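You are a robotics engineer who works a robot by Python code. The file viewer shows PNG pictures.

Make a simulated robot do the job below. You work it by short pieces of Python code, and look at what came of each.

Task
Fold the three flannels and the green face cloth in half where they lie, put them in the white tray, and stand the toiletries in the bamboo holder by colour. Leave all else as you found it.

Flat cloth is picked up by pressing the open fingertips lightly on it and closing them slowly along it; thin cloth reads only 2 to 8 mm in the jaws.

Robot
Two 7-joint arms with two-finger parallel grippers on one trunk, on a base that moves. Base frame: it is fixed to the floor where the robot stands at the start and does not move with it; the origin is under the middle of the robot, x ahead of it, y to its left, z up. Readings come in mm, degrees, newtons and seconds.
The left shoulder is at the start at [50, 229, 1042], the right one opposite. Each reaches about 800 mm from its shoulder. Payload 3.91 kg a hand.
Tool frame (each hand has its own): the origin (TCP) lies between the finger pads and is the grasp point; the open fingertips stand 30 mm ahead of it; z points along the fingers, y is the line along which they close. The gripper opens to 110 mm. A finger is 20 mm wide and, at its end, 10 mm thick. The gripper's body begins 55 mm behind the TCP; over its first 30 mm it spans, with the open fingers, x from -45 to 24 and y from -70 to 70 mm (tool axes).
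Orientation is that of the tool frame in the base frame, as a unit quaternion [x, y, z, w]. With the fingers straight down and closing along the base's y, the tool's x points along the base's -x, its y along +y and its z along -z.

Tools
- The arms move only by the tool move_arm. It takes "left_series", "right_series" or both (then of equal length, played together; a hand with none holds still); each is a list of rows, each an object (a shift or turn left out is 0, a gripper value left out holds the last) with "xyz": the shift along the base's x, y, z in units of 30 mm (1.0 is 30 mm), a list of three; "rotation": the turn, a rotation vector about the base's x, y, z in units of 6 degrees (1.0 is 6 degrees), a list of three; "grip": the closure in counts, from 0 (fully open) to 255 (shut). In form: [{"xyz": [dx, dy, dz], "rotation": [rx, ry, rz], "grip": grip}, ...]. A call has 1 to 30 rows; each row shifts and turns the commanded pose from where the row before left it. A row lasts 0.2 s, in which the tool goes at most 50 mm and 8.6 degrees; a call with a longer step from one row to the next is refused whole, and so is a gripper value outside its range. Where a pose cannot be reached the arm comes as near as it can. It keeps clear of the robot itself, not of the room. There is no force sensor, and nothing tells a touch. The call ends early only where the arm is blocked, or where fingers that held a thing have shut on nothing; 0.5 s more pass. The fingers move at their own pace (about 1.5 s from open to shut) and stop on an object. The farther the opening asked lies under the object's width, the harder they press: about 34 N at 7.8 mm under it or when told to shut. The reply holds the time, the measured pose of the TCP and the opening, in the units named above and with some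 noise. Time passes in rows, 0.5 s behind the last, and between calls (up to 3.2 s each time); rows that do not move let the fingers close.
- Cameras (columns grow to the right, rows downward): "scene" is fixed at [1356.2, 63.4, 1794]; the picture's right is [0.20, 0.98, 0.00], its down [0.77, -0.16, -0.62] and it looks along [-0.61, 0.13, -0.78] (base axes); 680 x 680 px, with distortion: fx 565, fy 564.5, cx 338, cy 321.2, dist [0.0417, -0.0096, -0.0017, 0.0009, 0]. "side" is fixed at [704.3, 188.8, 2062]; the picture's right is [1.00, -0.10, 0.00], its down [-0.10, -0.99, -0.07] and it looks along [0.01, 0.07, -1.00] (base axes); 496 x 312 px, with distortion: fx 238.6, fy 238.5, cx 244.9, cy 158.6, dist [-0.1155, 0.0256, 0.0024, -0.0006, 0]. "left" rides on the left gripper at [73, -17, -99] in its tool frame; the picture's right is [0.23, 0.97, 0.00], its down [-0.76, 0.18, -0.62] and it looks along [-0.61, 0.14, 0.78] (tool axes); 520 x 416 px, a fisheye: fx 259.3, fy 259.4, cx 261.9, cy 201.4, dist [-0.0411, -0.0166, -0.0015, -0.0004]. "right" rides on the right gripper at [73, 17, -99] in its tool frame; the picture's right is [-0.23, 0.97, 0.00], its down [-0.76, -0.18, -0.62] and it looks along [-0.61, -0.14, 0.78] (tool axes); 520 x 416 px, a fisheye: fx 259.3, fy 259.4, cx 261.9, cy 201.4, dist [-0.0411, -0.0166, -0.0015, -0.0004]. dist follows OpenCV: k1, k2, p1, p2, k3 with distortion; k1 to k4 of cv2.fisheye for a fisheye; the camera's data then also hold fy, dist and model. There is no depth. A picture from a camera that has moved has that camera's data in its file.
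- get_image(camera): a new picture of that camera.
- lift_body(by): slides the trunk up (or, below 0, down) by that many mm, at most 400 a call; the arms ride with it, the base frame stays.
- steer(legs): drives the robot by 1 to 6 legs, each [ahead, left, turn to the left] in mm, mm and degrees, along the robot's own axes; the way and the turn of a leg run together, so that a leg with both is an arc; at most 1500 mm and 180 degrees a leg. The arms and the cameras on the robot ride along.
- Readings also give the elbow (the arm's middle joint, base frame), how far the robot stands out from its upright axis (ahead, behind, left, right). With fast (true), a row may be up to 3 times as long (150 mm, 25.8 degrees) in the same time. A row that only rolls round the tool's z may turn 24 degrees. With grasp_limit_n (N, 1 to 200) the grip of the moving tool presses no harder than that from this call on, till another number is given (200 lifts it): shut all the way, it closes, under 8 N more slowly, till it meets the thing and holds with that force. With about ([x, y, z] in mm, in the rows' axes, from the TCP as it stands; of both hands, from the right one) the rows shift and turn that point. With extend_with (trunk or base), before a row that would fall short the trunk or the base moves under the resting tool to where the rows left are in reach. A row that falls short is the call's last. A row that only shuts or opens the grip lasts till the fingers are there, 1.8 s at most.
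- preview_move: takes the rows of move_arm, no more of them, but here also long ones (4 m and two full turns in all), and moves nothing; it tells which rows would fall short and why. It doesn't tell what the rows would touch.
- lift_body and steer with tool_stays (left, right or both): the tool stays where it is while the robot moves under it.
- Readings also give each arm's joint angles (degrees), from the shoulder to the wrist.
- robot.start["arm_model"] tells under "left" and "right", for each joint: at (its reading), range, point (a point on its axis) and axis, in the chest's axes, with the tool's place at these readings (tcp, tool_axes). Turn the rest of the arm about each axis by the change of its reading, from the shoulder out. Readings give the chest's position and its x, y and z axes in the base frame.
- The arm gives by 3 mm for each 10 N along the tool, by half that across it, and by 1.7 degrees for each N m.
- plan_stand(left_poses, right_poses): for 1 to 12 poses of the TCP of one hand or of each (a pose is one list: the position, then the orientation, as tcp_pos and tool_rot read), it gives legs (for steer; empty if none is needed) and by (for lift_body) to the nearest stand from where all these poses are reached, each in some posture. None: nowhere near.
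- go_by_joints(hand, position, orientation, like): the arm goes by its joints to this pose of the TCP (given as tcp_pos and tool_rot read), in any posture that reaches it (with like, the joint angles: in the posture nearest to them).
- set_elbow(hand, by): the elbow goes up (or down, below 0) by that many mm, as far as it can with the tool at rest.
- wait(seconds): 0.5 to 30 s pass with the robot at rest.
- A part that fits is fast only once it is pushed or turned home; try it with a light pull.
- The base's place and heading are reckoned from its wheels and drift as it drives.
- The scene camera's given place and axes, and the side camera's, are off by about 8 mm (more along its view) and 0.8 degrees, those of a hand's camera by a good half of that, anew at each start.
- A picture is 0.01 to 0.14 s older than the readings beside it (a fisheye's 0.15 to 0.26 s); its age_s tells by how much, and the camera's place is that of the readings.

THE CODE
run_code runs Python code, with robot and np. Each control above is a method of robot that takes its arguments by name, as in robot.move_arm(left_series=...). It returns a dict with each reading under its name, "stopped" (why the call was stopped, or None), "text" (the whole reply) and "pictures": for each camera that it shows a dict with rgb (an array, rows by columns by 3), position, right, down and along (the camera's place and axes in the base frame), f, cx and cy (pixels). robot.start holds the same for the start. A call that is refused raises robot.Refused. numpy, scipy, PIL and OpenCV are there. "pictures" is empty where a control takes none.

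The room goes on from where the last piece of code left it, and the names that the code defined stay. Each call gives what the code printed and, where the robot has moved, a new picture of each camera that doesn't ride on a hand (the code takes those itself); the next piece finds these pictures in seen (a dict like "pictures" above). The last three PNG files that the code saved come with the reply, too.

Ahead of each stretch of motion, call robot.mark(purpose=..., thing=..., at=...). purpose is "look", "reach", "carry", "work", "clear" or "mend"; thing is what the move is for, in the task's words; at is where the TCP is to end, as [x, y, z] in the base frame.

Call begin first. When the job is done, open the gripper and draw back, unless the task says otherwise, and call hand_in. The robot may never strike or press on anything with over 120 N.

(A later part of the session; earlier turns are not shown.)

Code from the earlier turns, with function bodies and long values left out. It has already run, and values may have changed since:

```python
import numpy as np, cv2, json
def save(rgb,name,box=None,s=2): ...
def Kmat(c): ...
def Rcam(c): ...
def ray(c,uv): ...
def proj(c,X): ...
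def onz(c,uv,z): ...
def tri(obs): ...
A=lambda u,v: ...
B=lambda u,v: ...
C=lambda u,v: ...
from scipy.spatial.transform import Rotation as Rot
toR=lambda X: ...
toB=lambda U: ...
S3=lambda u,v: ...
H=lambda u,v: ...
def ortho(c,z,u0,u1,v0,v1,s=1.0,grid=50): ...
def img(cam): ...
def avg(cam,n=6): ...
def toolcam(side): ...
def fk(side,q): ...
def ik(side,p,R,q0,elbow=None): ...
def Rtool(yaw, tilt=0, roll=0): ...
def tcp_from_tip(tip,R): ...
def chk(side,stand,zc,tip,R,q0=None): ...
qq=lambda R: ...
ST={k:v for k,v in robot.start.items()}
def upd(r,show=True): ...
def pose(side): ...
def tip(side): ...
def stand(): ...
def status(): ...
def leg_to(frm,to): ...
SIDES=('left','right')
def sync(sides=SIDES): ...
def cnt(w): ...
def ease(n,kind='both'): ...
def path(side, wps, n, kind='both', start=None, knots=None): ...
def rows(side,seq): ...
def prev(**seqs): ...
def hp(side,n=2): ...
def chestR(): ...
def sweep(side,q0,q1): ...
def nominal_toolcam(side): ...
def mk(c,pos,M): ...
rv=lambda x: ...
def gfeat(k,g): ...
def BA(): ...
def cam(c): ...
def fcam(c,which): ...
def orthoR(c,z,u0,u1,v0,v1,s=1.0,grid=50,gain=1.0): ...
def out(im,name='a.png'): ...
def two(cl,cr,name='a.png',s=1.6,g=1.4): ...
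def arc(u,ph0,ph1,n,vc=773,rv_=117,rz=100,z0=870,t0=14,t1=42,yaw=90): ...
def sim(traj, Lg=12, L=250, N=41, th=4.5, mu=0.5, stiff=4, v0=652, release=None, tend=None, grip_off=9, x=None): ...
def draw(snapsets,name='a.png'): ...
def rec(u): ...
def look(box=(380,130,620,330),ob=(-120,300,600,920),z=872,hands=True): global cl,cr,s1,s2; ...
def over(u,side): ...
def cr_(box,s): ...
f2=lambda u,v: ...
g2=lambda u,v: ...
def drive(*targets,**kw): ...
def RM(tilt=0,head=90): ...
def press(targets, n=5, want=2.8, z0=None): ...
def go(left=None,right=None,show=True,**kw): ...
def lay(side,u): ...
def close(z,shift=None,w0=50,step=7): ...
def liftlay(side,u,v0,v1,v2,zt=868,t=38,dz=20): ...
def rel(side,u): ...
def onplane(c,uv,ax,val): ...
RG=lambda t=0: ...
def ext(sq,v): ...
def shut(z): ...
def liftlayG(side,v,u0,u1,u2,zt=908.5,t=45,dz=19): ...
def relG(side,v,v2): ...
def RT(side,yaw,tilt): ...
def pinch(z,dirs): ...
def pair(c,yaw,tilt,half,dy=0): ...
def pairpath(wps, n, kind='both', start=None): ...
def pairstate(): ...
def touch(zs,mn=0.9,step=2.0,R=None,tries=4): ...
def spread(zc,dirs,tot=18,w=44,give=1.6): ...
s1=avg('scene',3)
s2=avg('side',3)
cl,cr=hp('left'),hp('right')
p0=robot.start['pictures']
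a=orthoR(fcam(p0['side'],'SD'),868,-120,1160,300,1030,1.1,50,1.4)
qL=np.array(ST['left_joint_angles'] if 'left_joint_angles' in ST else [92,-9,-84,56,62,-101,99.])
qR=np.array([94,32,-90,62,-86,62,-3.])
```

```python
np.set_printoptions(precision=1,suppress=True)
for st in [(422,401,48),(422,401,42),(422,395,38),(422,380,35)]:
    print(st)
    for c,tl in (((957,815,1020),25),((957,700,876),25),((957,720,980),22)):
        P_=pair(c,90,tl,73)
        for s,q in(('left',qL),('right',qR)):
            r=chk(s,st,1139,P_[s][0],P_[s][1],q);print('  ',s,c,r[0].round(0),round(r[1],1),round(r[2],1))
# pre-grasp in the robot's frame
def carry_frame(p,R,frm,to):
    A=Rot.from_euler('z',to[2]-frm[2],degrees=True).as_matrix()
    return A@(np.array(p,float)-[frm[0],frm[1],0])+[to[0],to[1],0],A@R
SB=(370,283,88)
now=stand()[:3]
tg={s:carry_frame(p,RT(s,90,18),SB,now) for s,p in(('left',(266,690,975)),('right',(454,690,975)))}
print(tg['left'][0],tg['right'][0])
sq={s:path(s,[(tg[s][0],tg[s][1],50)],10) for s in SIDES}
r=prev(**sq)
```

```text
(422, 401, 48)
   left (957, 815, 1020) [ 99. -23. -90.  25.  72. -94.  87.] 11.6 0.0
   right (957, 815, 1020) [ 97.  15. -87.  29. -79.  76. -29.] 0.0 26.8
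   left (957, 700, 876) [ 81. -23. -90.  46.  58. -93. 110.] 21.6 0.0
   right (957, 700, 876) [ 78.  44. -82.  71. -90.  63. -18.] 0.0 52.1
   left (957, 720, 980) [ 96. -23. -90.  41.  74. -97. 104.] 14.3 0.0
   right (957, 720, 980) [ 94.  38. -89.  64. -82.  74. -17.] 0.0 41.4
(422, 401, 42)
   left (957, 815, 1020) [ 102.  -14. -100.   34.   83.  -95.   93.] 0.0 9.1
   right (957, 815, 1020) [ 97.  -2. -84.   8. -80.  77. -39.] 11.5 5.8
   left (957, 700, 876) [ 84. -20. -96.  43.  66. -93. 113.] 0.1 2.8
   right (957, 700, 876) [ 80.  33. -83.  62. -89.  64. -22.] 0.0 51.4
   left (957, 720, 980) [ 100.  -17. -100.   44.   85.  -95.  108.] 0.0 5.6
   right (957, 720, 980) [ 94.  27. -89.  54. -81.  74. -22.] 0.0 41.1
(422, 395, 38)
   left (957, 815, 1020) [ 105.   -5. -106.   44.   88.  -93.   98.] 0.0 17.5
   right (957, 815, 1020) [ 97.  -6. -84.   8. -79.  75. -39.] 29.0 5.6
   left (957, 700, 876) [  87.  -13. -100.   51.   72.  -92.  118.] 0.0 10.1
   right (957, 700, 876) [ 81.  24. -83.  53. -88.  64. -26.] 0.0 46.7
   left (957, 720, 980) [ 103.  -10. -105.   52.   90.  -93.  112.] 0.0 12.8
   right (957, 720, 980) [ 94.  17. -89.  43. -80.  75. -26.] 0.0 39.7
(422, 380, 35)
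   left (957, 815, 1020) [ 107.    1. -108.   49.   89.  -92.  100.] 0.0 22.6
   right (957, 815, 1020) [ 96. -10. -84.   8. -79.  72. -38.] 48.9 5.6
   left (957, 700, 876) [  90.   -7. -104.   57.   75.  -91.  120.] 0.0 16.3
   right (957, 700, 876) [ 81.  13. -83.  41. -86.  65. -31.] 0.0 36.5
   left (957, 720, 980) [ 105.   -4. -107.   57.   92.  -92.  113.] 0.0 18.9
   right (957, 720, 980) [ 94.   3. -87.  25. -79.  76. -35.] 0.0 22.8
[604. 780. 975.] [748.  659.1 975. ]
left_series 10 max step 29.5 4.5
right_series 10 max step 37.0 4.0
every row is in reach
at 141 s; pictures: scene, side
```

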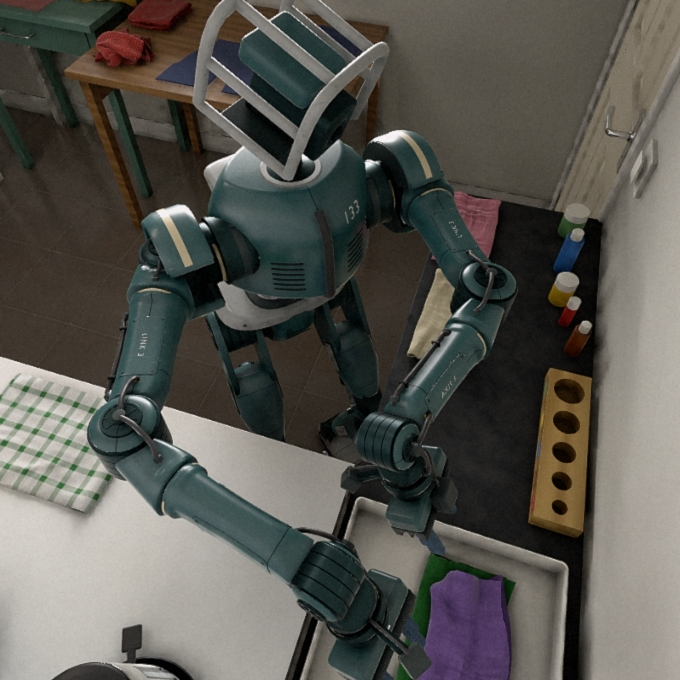

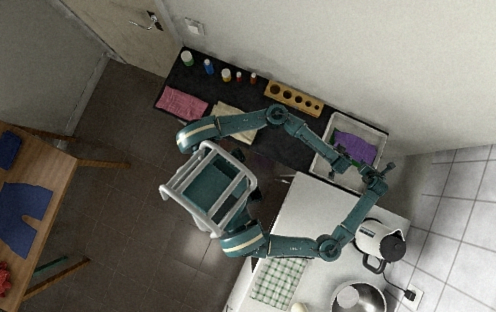

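```python
robot.mark(purpose='reach',thing='beige flannel',at=toB(np.array([360,688,900.])).tolist())
r=go(**sq)
r=drive(SB)
status()
look(ob=(150,560,600,850))
```

```text
t 143.1 stand [ 422.   401.3   48.  1136.3] out [460.0, 300.0, 470.0, 430.0]
  left tip [604.  778.7 975.4] yaw/roll/tilt [50.2 -0.3 18.1] w 50.2 q [90, 40, -79, 127, 78, -98, 87] el [ 318.  901. 1138.]
  right tip [747.9 659.  975.5] yaw/roll/tilt [-129.9   -0.   -17.8] w 49.8 q [106, 31, -97, 121, -95, 83, 88] el [ 909.  388. 1211.]
   left meas-cmd [ 0.1 -1.3  0.4] [-0.1 -0.3  0.3]
   right meas-cmd [-0.1 -0.1  0.5] [-0.2  0.2  0.1]
t 145.3 stand [ 368.9  281.6   87.3 1136.4] out [460.0, 300.0, 470.0, 430.0]
  left tip [271.5 689.4 975.2] yaw/roll/tilt [89.6 -0.1 18.1] w 50.2 q [90, 39, -79, 127, 78, -98, 87] el [ -27.  602. 1138.]
  right tip [457.8 687.7 975. ] yaw/roll/tilt [-90.5  -0.1 -17.7] w 49.8 q [106, 31, -97, 121, -95, 83, 88] el [ 754.  580. 1210.]
t 145.3 stand [ 368.9  281.6   87.3 1136.4] out [460.0, 300.0, 470.0, 430.0]
  left tip [271.5 689.4 975.2] yaw/roll/tilt [89.6 -0.1 18.1] w 50.2 q [90, 39, -79, 127, 78, -98, 87] el [ -27.  602. 1138.]
  right tip [457.8 687.7 975. ] yaw/roll/tilt [-90.5  -0.1 -17.7] w 49.8 q [106, 31, -97, 121, -95, 83, 88] el [ 754.  580. 1210.]
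at 145 s; pictures: scene, side, b.png, c.png, a.png
```

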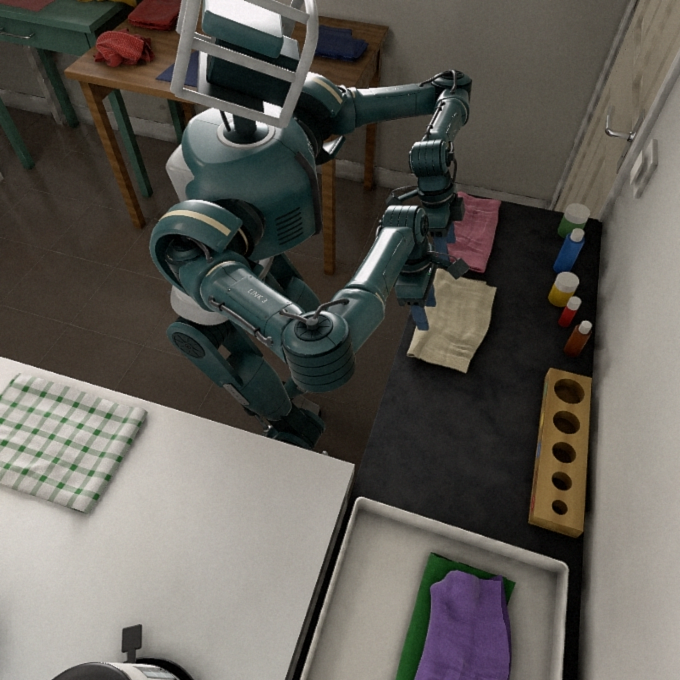

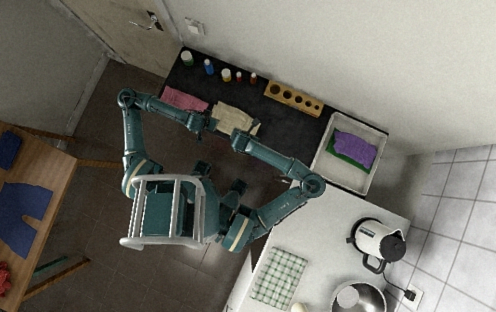

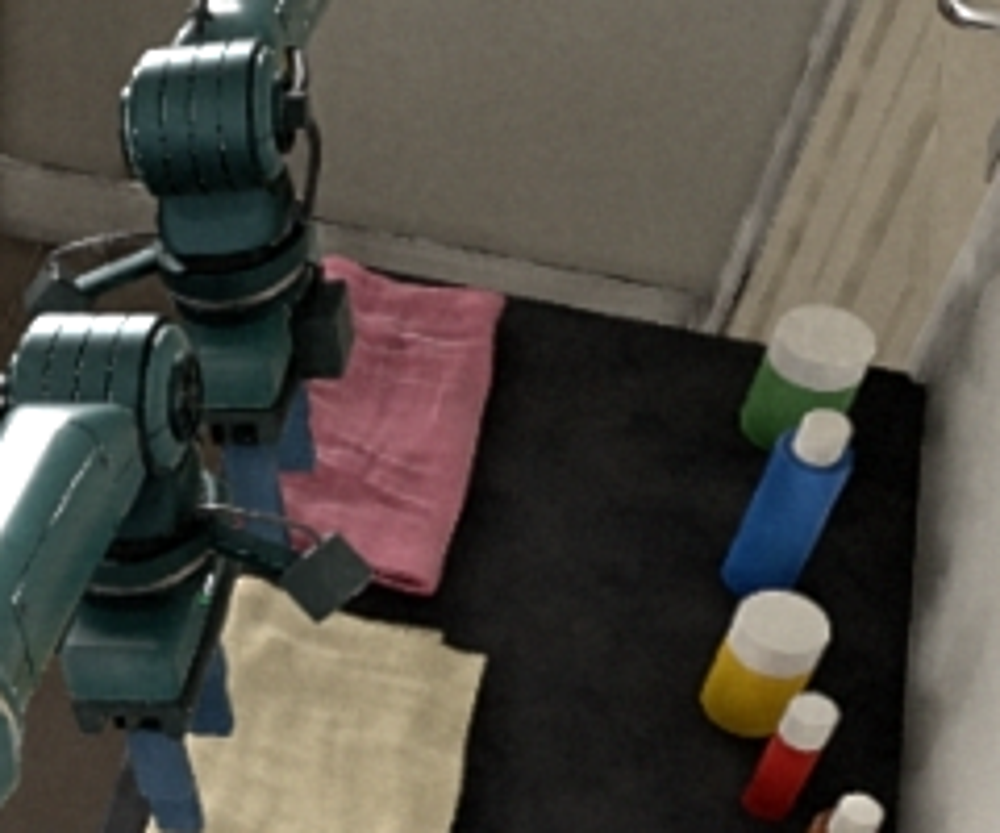

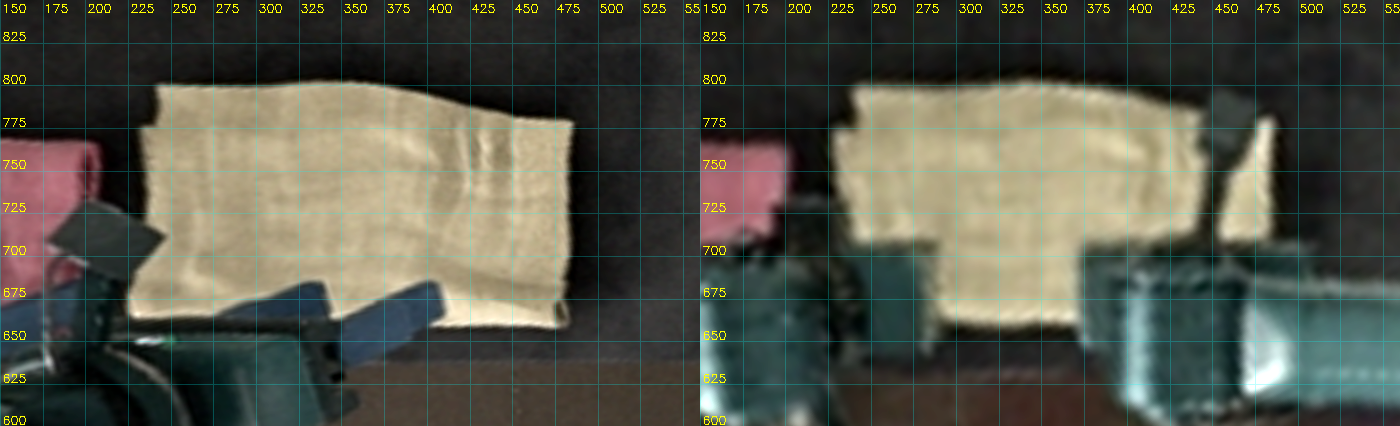

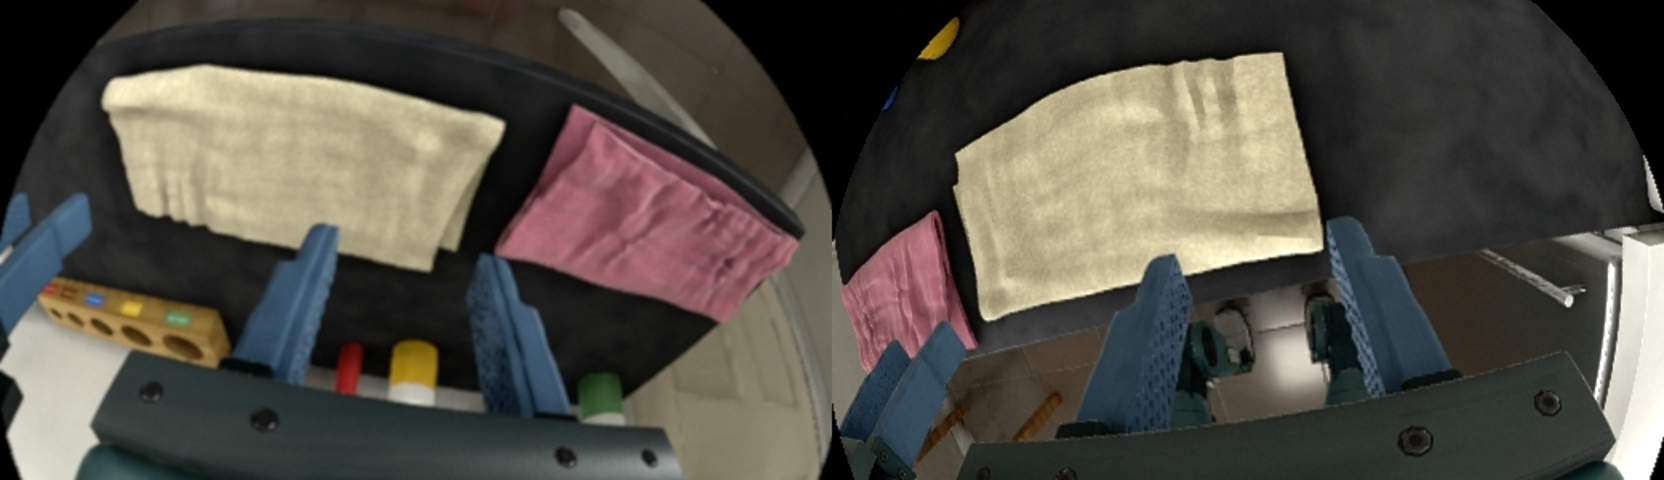

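```python
out(np.hstack([orthoR(cam(cl),872,200,520,620,830,2.4,25,1.3),orthoR(cam(cr),872,200,520,620,830,2.4,25,1.3)]),'b.png')
out(orthoR(cam(cl),872,-90,230,620,830,2.6,25,1.3),'a.png')
```

```text
at 145 s; pictures: b.png, a.png
```

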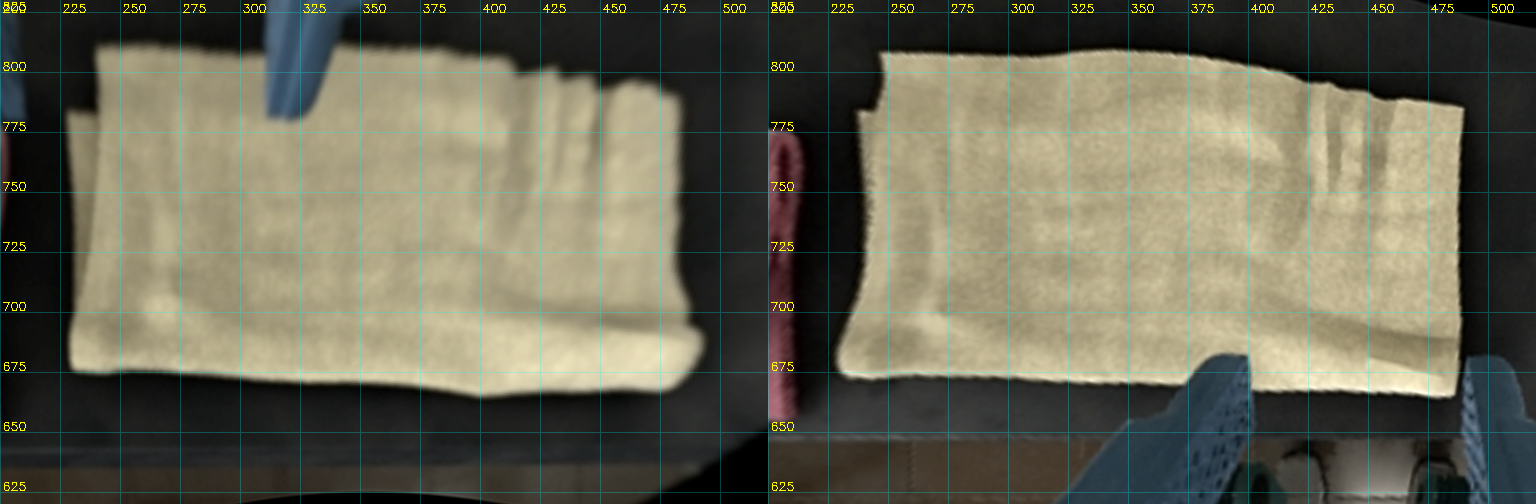

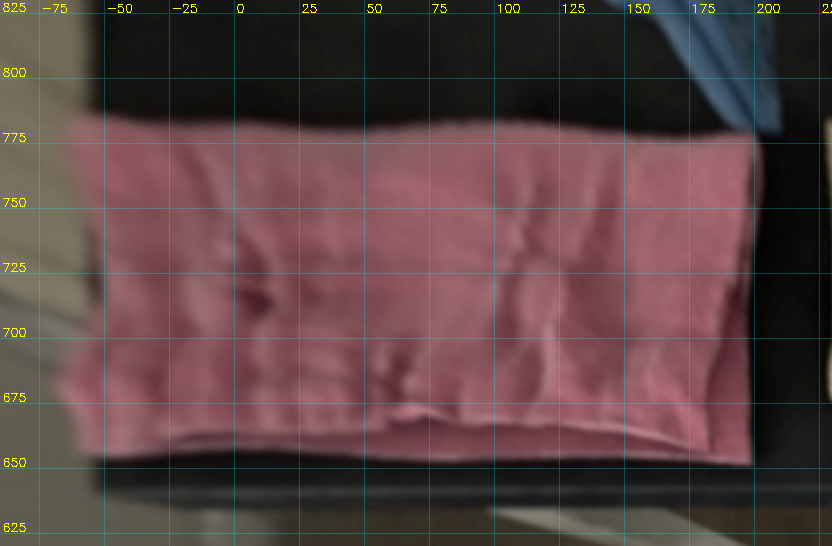

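```python
robot.mark(purpose='reach',thing='beige flannel',at=toB(np.array([357,688,872.])).tolist())
z=press({'left':(263,692.5,870.5,RT('left',88,18),50),'right':(452,684,870.5,RT('right',88,18),50)},n=6,want=2.5)
print(z)
cl,cr=hp('left'),hp('right');two(cl,cr)
```

```text
give {'left': np.float64(1.8), 'right': np.float64(2.1)} z {'left': np.float64(872.3), 'right': np.float64(872.6)}
{'left': np.float64(869.7892163813801), 'right': np.float64(870.1237133703524)}
at 147 s; pictures: scene, side, a.png
```

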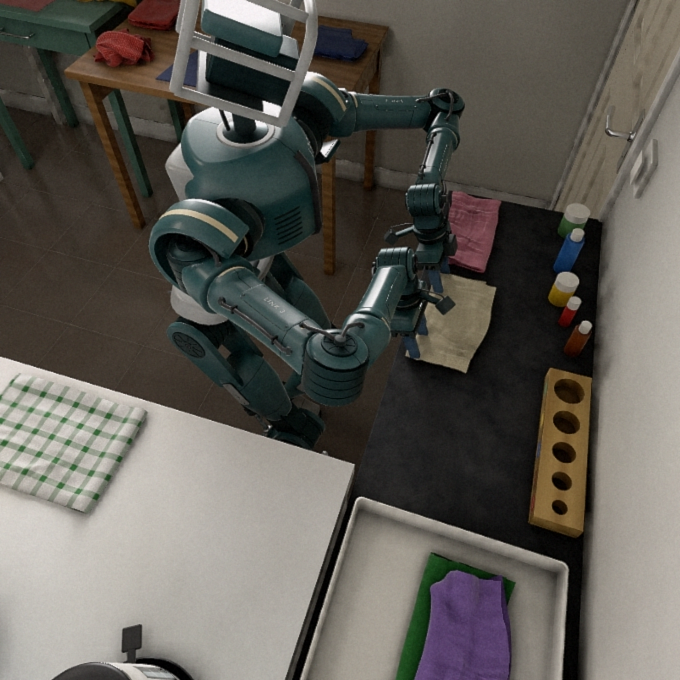

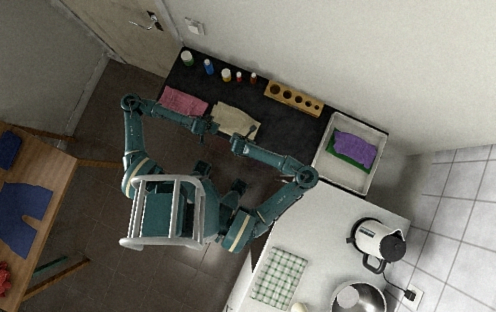

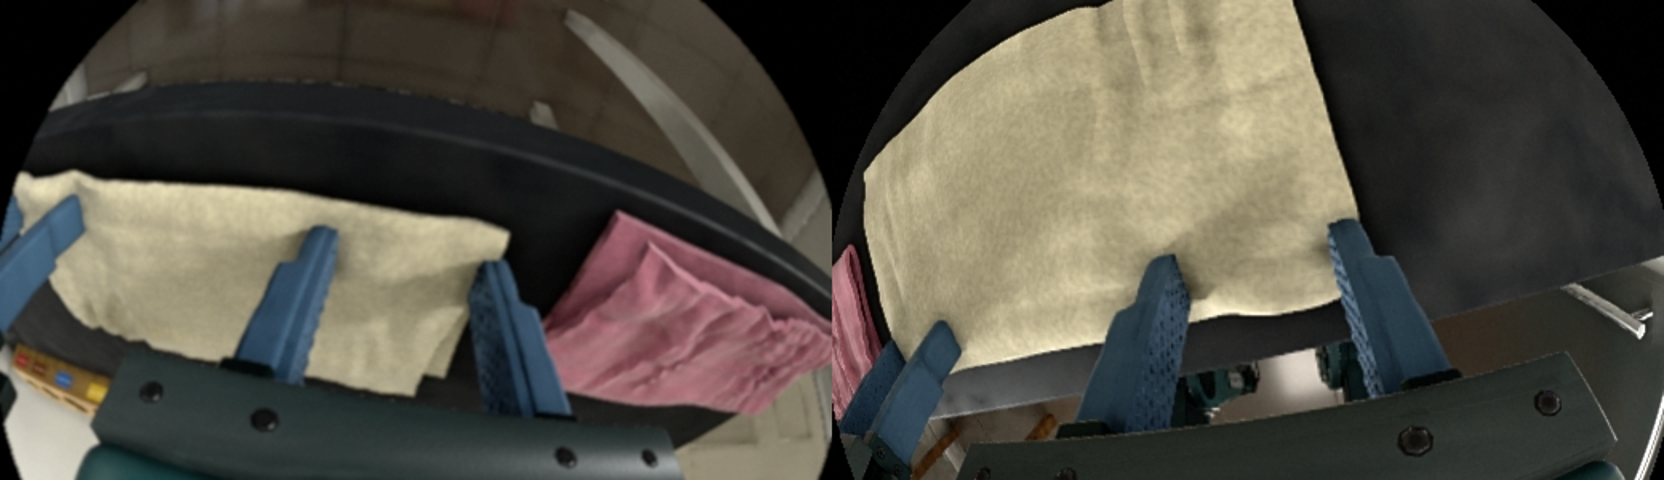

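```python
d=np.array([np.cos(np.radians(-2)),np.sin(np.radians(-2)),0])
pinch(z,{'left':d,'right':-d})
cl,cr=hp('left'),hp('right');two(cl,cr)
print(pairstate())
```

```text
t 148.8 stand [ 368.2  280.5   87.3 1137.1] out [450.0, 300.0, 460.0, 390.0]
  left tip [282.2 691.5 872.1] yaw/roll/tilt [88.  -0.1 18.5] w 7.9 q [78, 38, -89, 125, 60, -90, 88] el [ -20.  602. 1083.]
  right tip [428.4 684.1 873.5] yaw/roll/tilt [-91.7  -0.5 -18.6] w 8.8 q [95, 24, -106, 119, -112, 77, 99] el [ 719.  606. 1156.]
   left meas-cmd [-1.7 -0.3  2.4] [ 0.5 -0.1  0. ]
   right meas-cmd [-2.6 -0.6  3.3] [0.6 0.4 0.3]
(array([357.5, 688.2, 870. ]), np.float64(87.26085707301476), np.float64(18.000000000000014), np.float64(73.59688001131441), np.float64(0.7391429269852381))
at 149 s; pictures: scene, side, a.png
```

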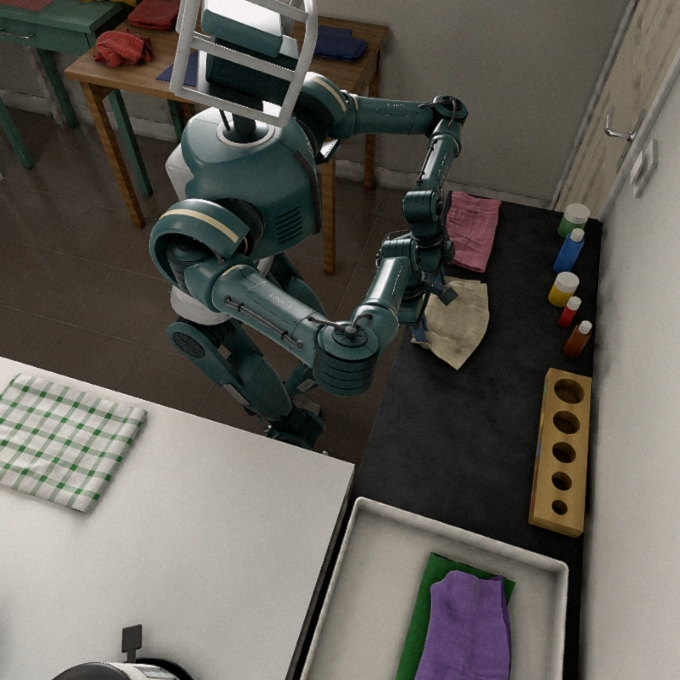

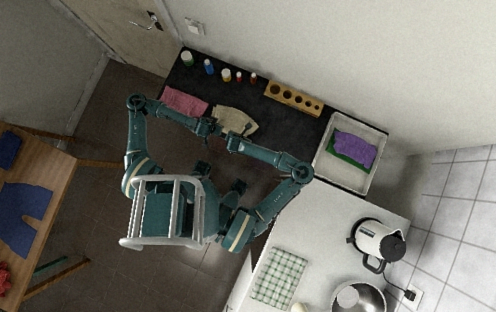

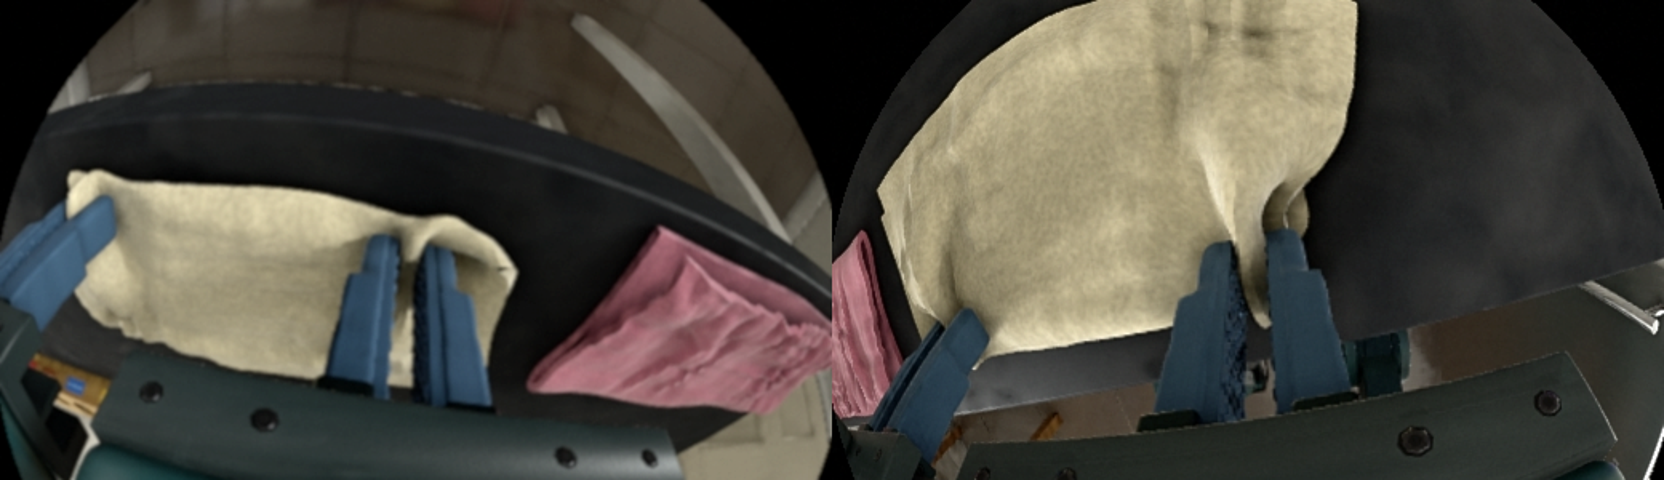

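```python
robot.mark(purpose='carry',thing='beige flannel',at=toB(np.array([957,700,900.])).tolist())
p=pairstate()
sq=pairpath([p,((358,705,925),88,19,73.6,0),((362,755,1000),91,21,73.6,0),((372,785,1065),98,23,73.6,0)],10)
r=prev(**sq)
if 'every row' in r['text']:
    r=go(**sq)
    look(box=(330,170,600,400),ob=(150,560,600,850))
```

```text
left_series 10 max step 27.2 2.5
right_series 10 max step 28.4 2.5
every row is in reach
t 151.2 stand [ 369.   281.2   87.3 1135.8] out [560.0, 300.0, 420.0, 400.0]
  left tip [ 299.   774.4 1065.4] yaw/roll/tilt [97.9  0.2 23.1] w 5.5 q [100, 28, -78, 104, 80, -103, 84] el [  28.  626. 1191.]
  right tip [ 445.1  794.6 1065.8] yaw/roll/tilt [-81.9  -0.1 -23.3] w 7.6 q [110, 26, -91, 97, -91, 84, 61] el [ 729.  585. 1234.]
   left meas-cmd [-0.1 -0.4  0.4] [ 0.   0.2 -0.1]
   right meas-cmd [ 0.3 -0.7  0.8] [0.3 0.2 0.1]
at 153 s; pictures: scene, side, b.png, c.png, a.png
```

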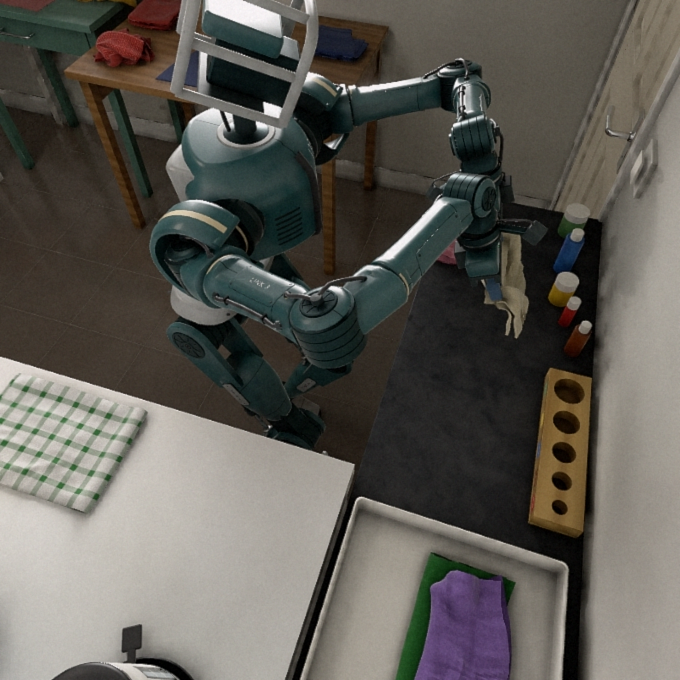

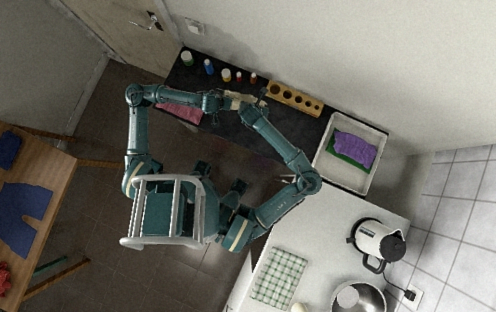

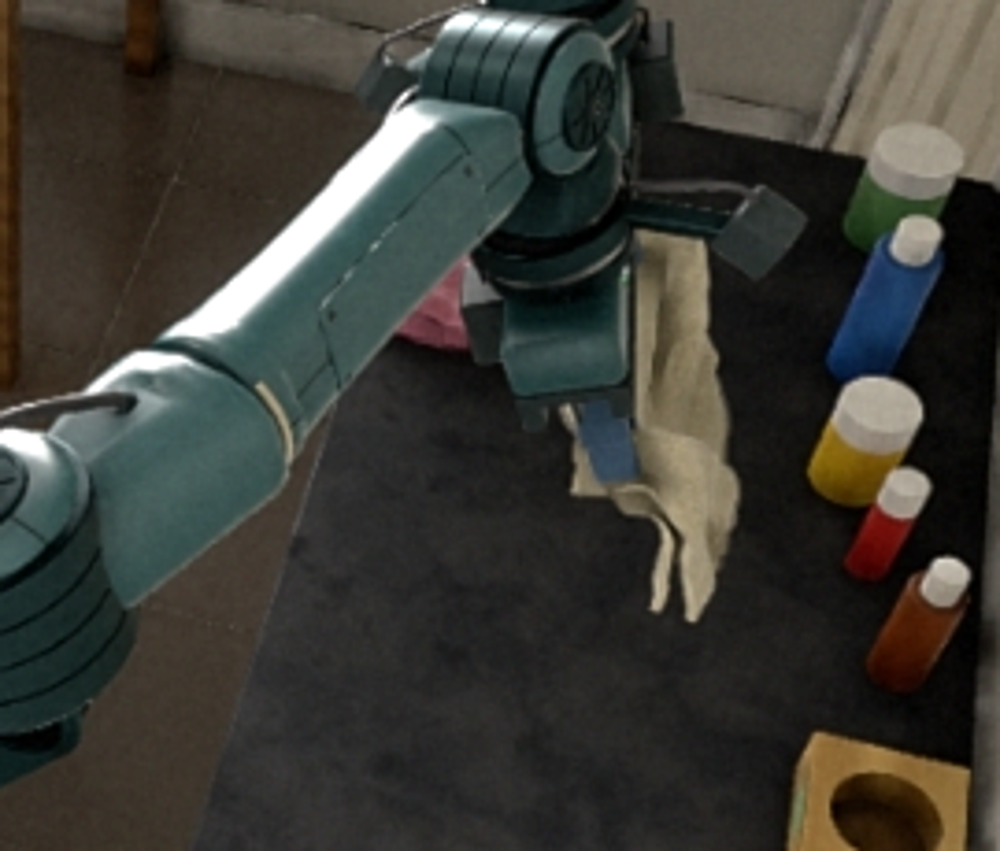

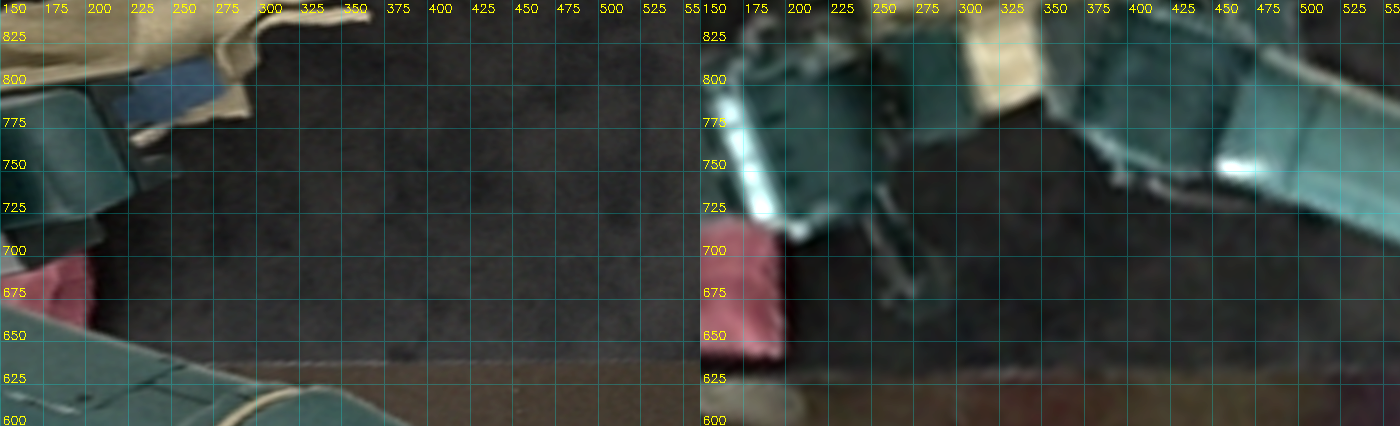

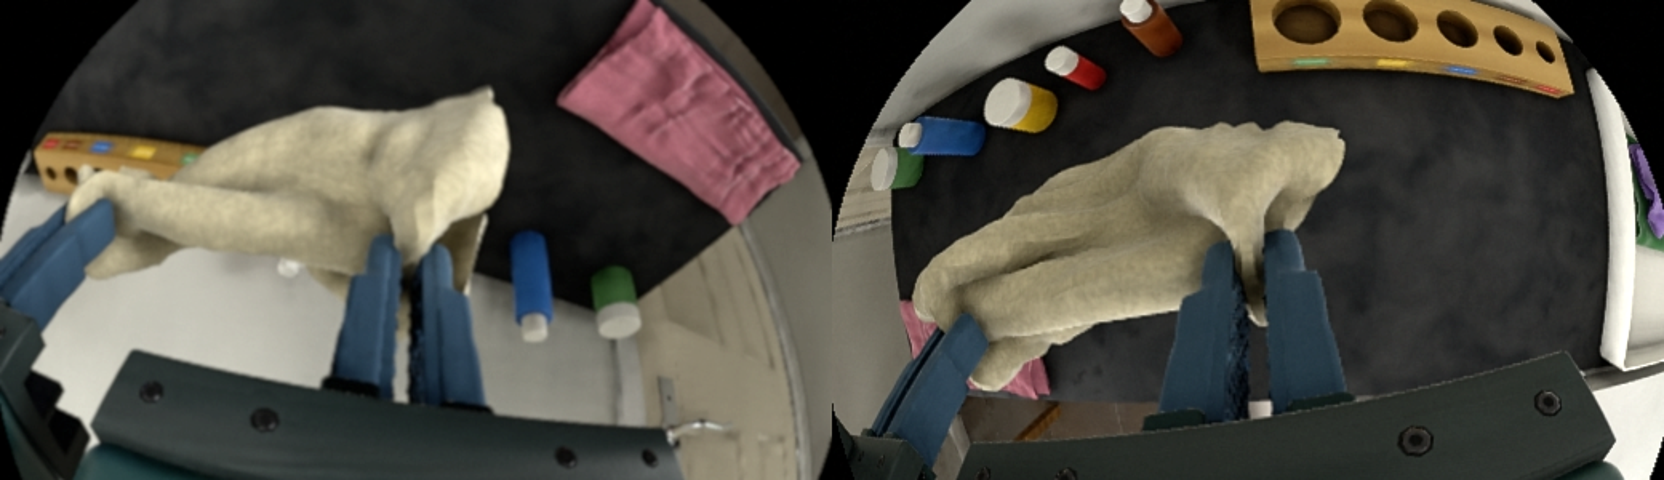

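```python
r=drive((423,402,42))
p=pairstate();print(p)
sq=pairpath([p,((885,760,1062),72,25,73.6,0),((957,770,1035),90,27,73.6,0)],10)
r=prev(**sq)
if 'every row' in r['text']:
    r=go(**sq)
    look(box=(330,400,620,680),ob=(760,1160,620,1020))
```

```text
t 155.2 stand [ 423.6  403.8   41.6 1135.7] out [560.0, 300.0, 420.0, 400.0]
  left tip [ 727.5  798.6 1065.3] yaw/roll/tilt [52.5  0.2 23.1] w 5.4 q [100, 28, -78, 104, 80, -103, 84] el [ 432.  888. 1191.]
  right tip [ 844.   708.3 1065.8] yaw/roll/tilt [-127.7    0.2  -23.2] w 7.6 q [110, 26, -91, 97, -91, 84, 61] el [ 893.  360. 1235.]
(array([ 785.8,  753.4, 1065.6]), np.float64(52.23252194016708), np.float64(23.100066740106186), np.float64(73.68828162082957), np.float64(0.29573537918557236))
left_series 10 max step 21.9 5.0
right_series 10 max step 26.3 5.0
every row is in reach
t 158.0 stand [ 424.2  403.8   41.6 1141.8] out [740.0, 300.0, 300.0, 360.0]
  left tip [ 884.5  770.5 1034.7] yaw/roll/tilt [89.7 -0.2 27.2] w 5.4 q [101, -14, -90, 42, 72, -102, 101] el [ 591.  729. 1197.]
  right tip [1031.5  769.9 1034.9] yaw/roll/tilt [-90.2  -0.2 -27.1] w 7.6 q [96, 17, -83, 39, -81, 76, -26] el [ 885.  413. 1179.]
   left meas-cmd [ 1.1  0.5 -0.3] [ 0.2 -0.2 -0.3]
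   right meas-cmd [ 0.9 -0.1 -0.1] [ 0.1  0.2 -0.2]
at 158 s; pictures: scene, side, b.png, c.png, a.png
```

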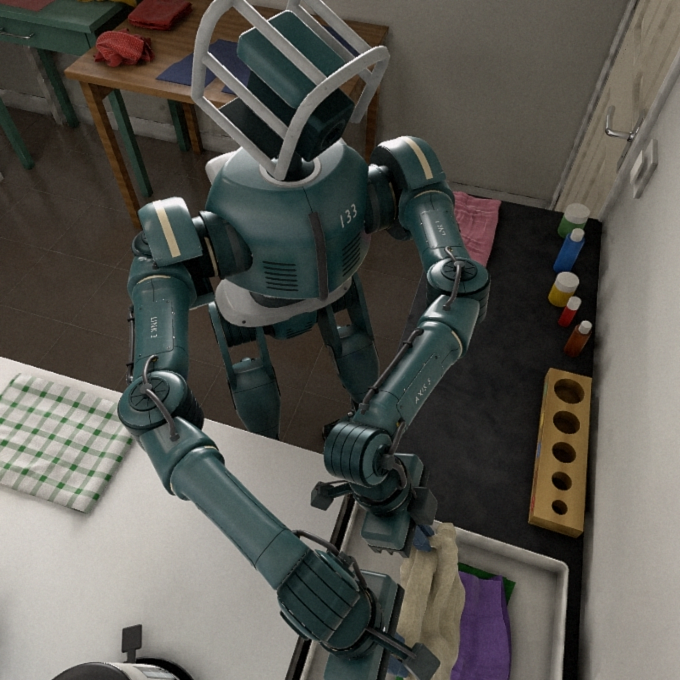

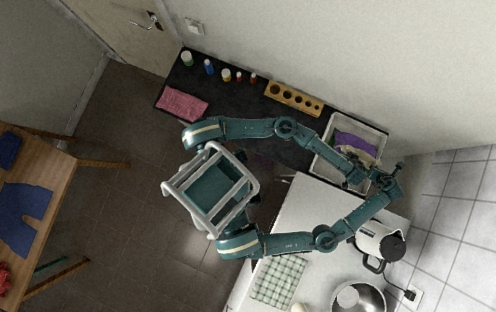

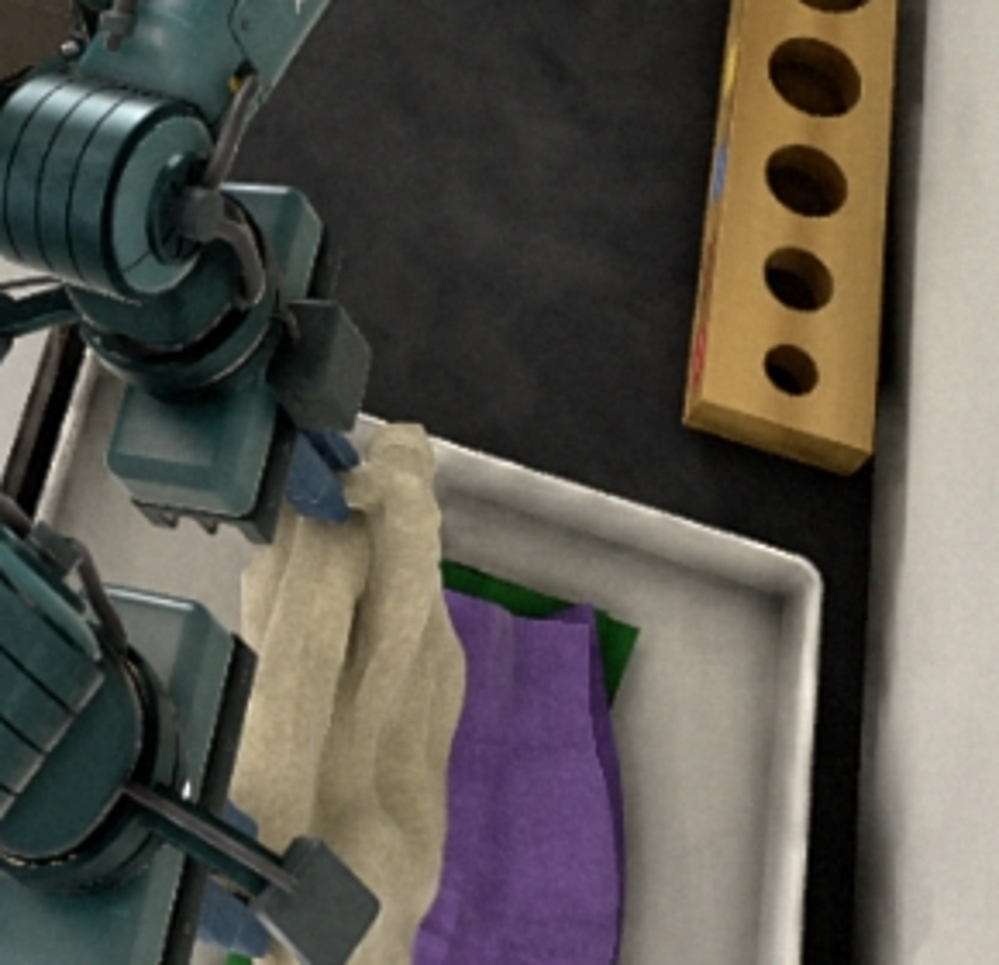

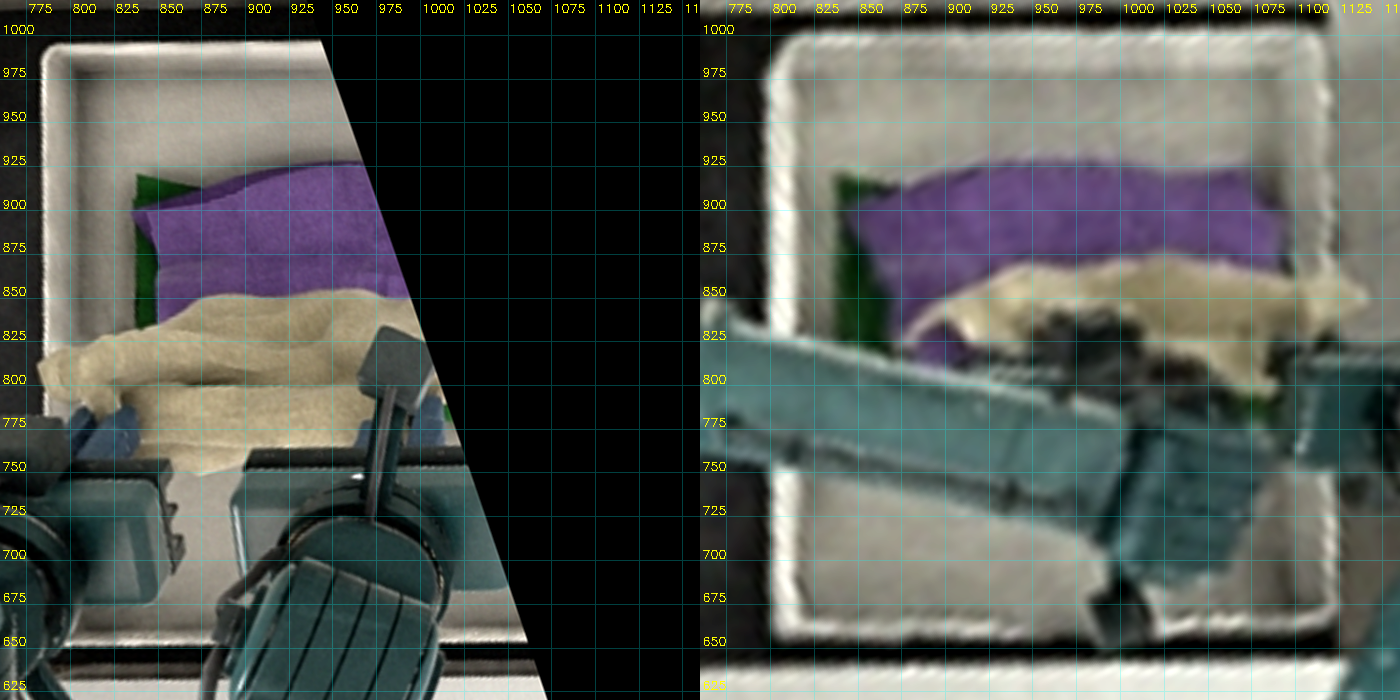

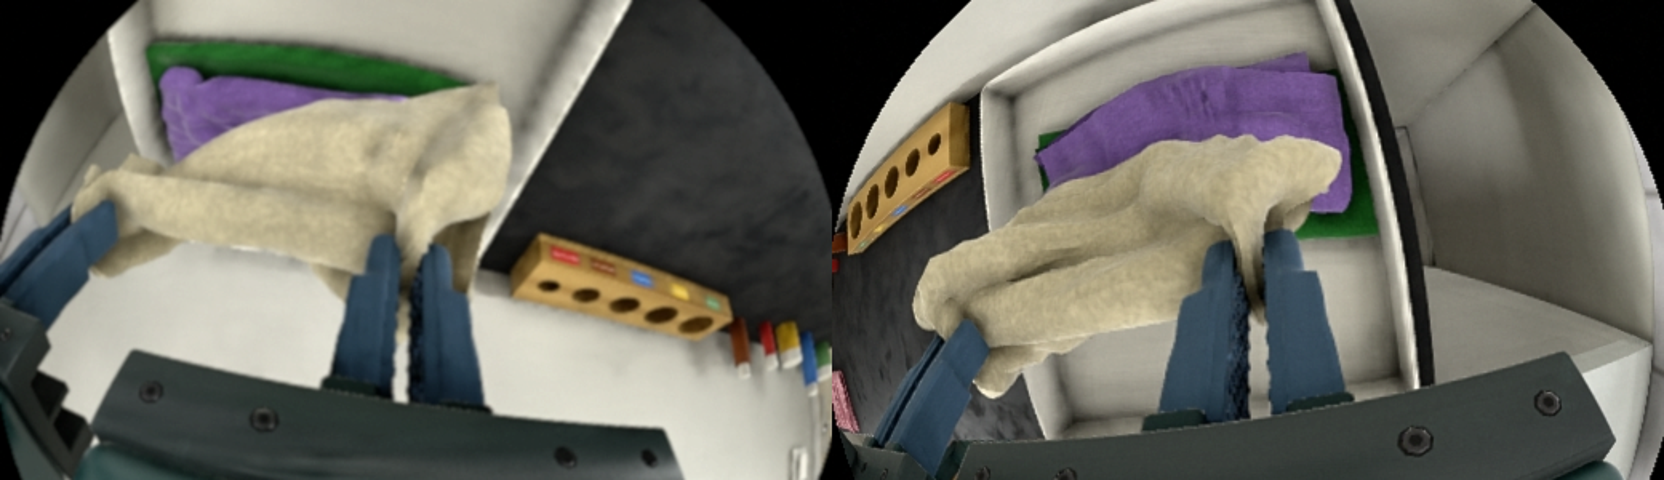

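```python
out(np.hstack([orthoR(cam(cl),906,780,1140,630,1010,2.1,25,1.2),orthoR(cam(cr),906,780,1140,630,1010,2.1,25,1.2)]),'b.png')
save(np.clip(np.hstack([cl['rgb'][20:220,30:340],cr['rgb'][60:260,30:340]])*1.4,0,255),'a.png',None,2.6)
save(np.clip(s1['rgb']*1.4,0,255),'c.png',(370,500,500,680),5)
```

```text
at 158 s; pictures: b.png, a.png, c.png
```

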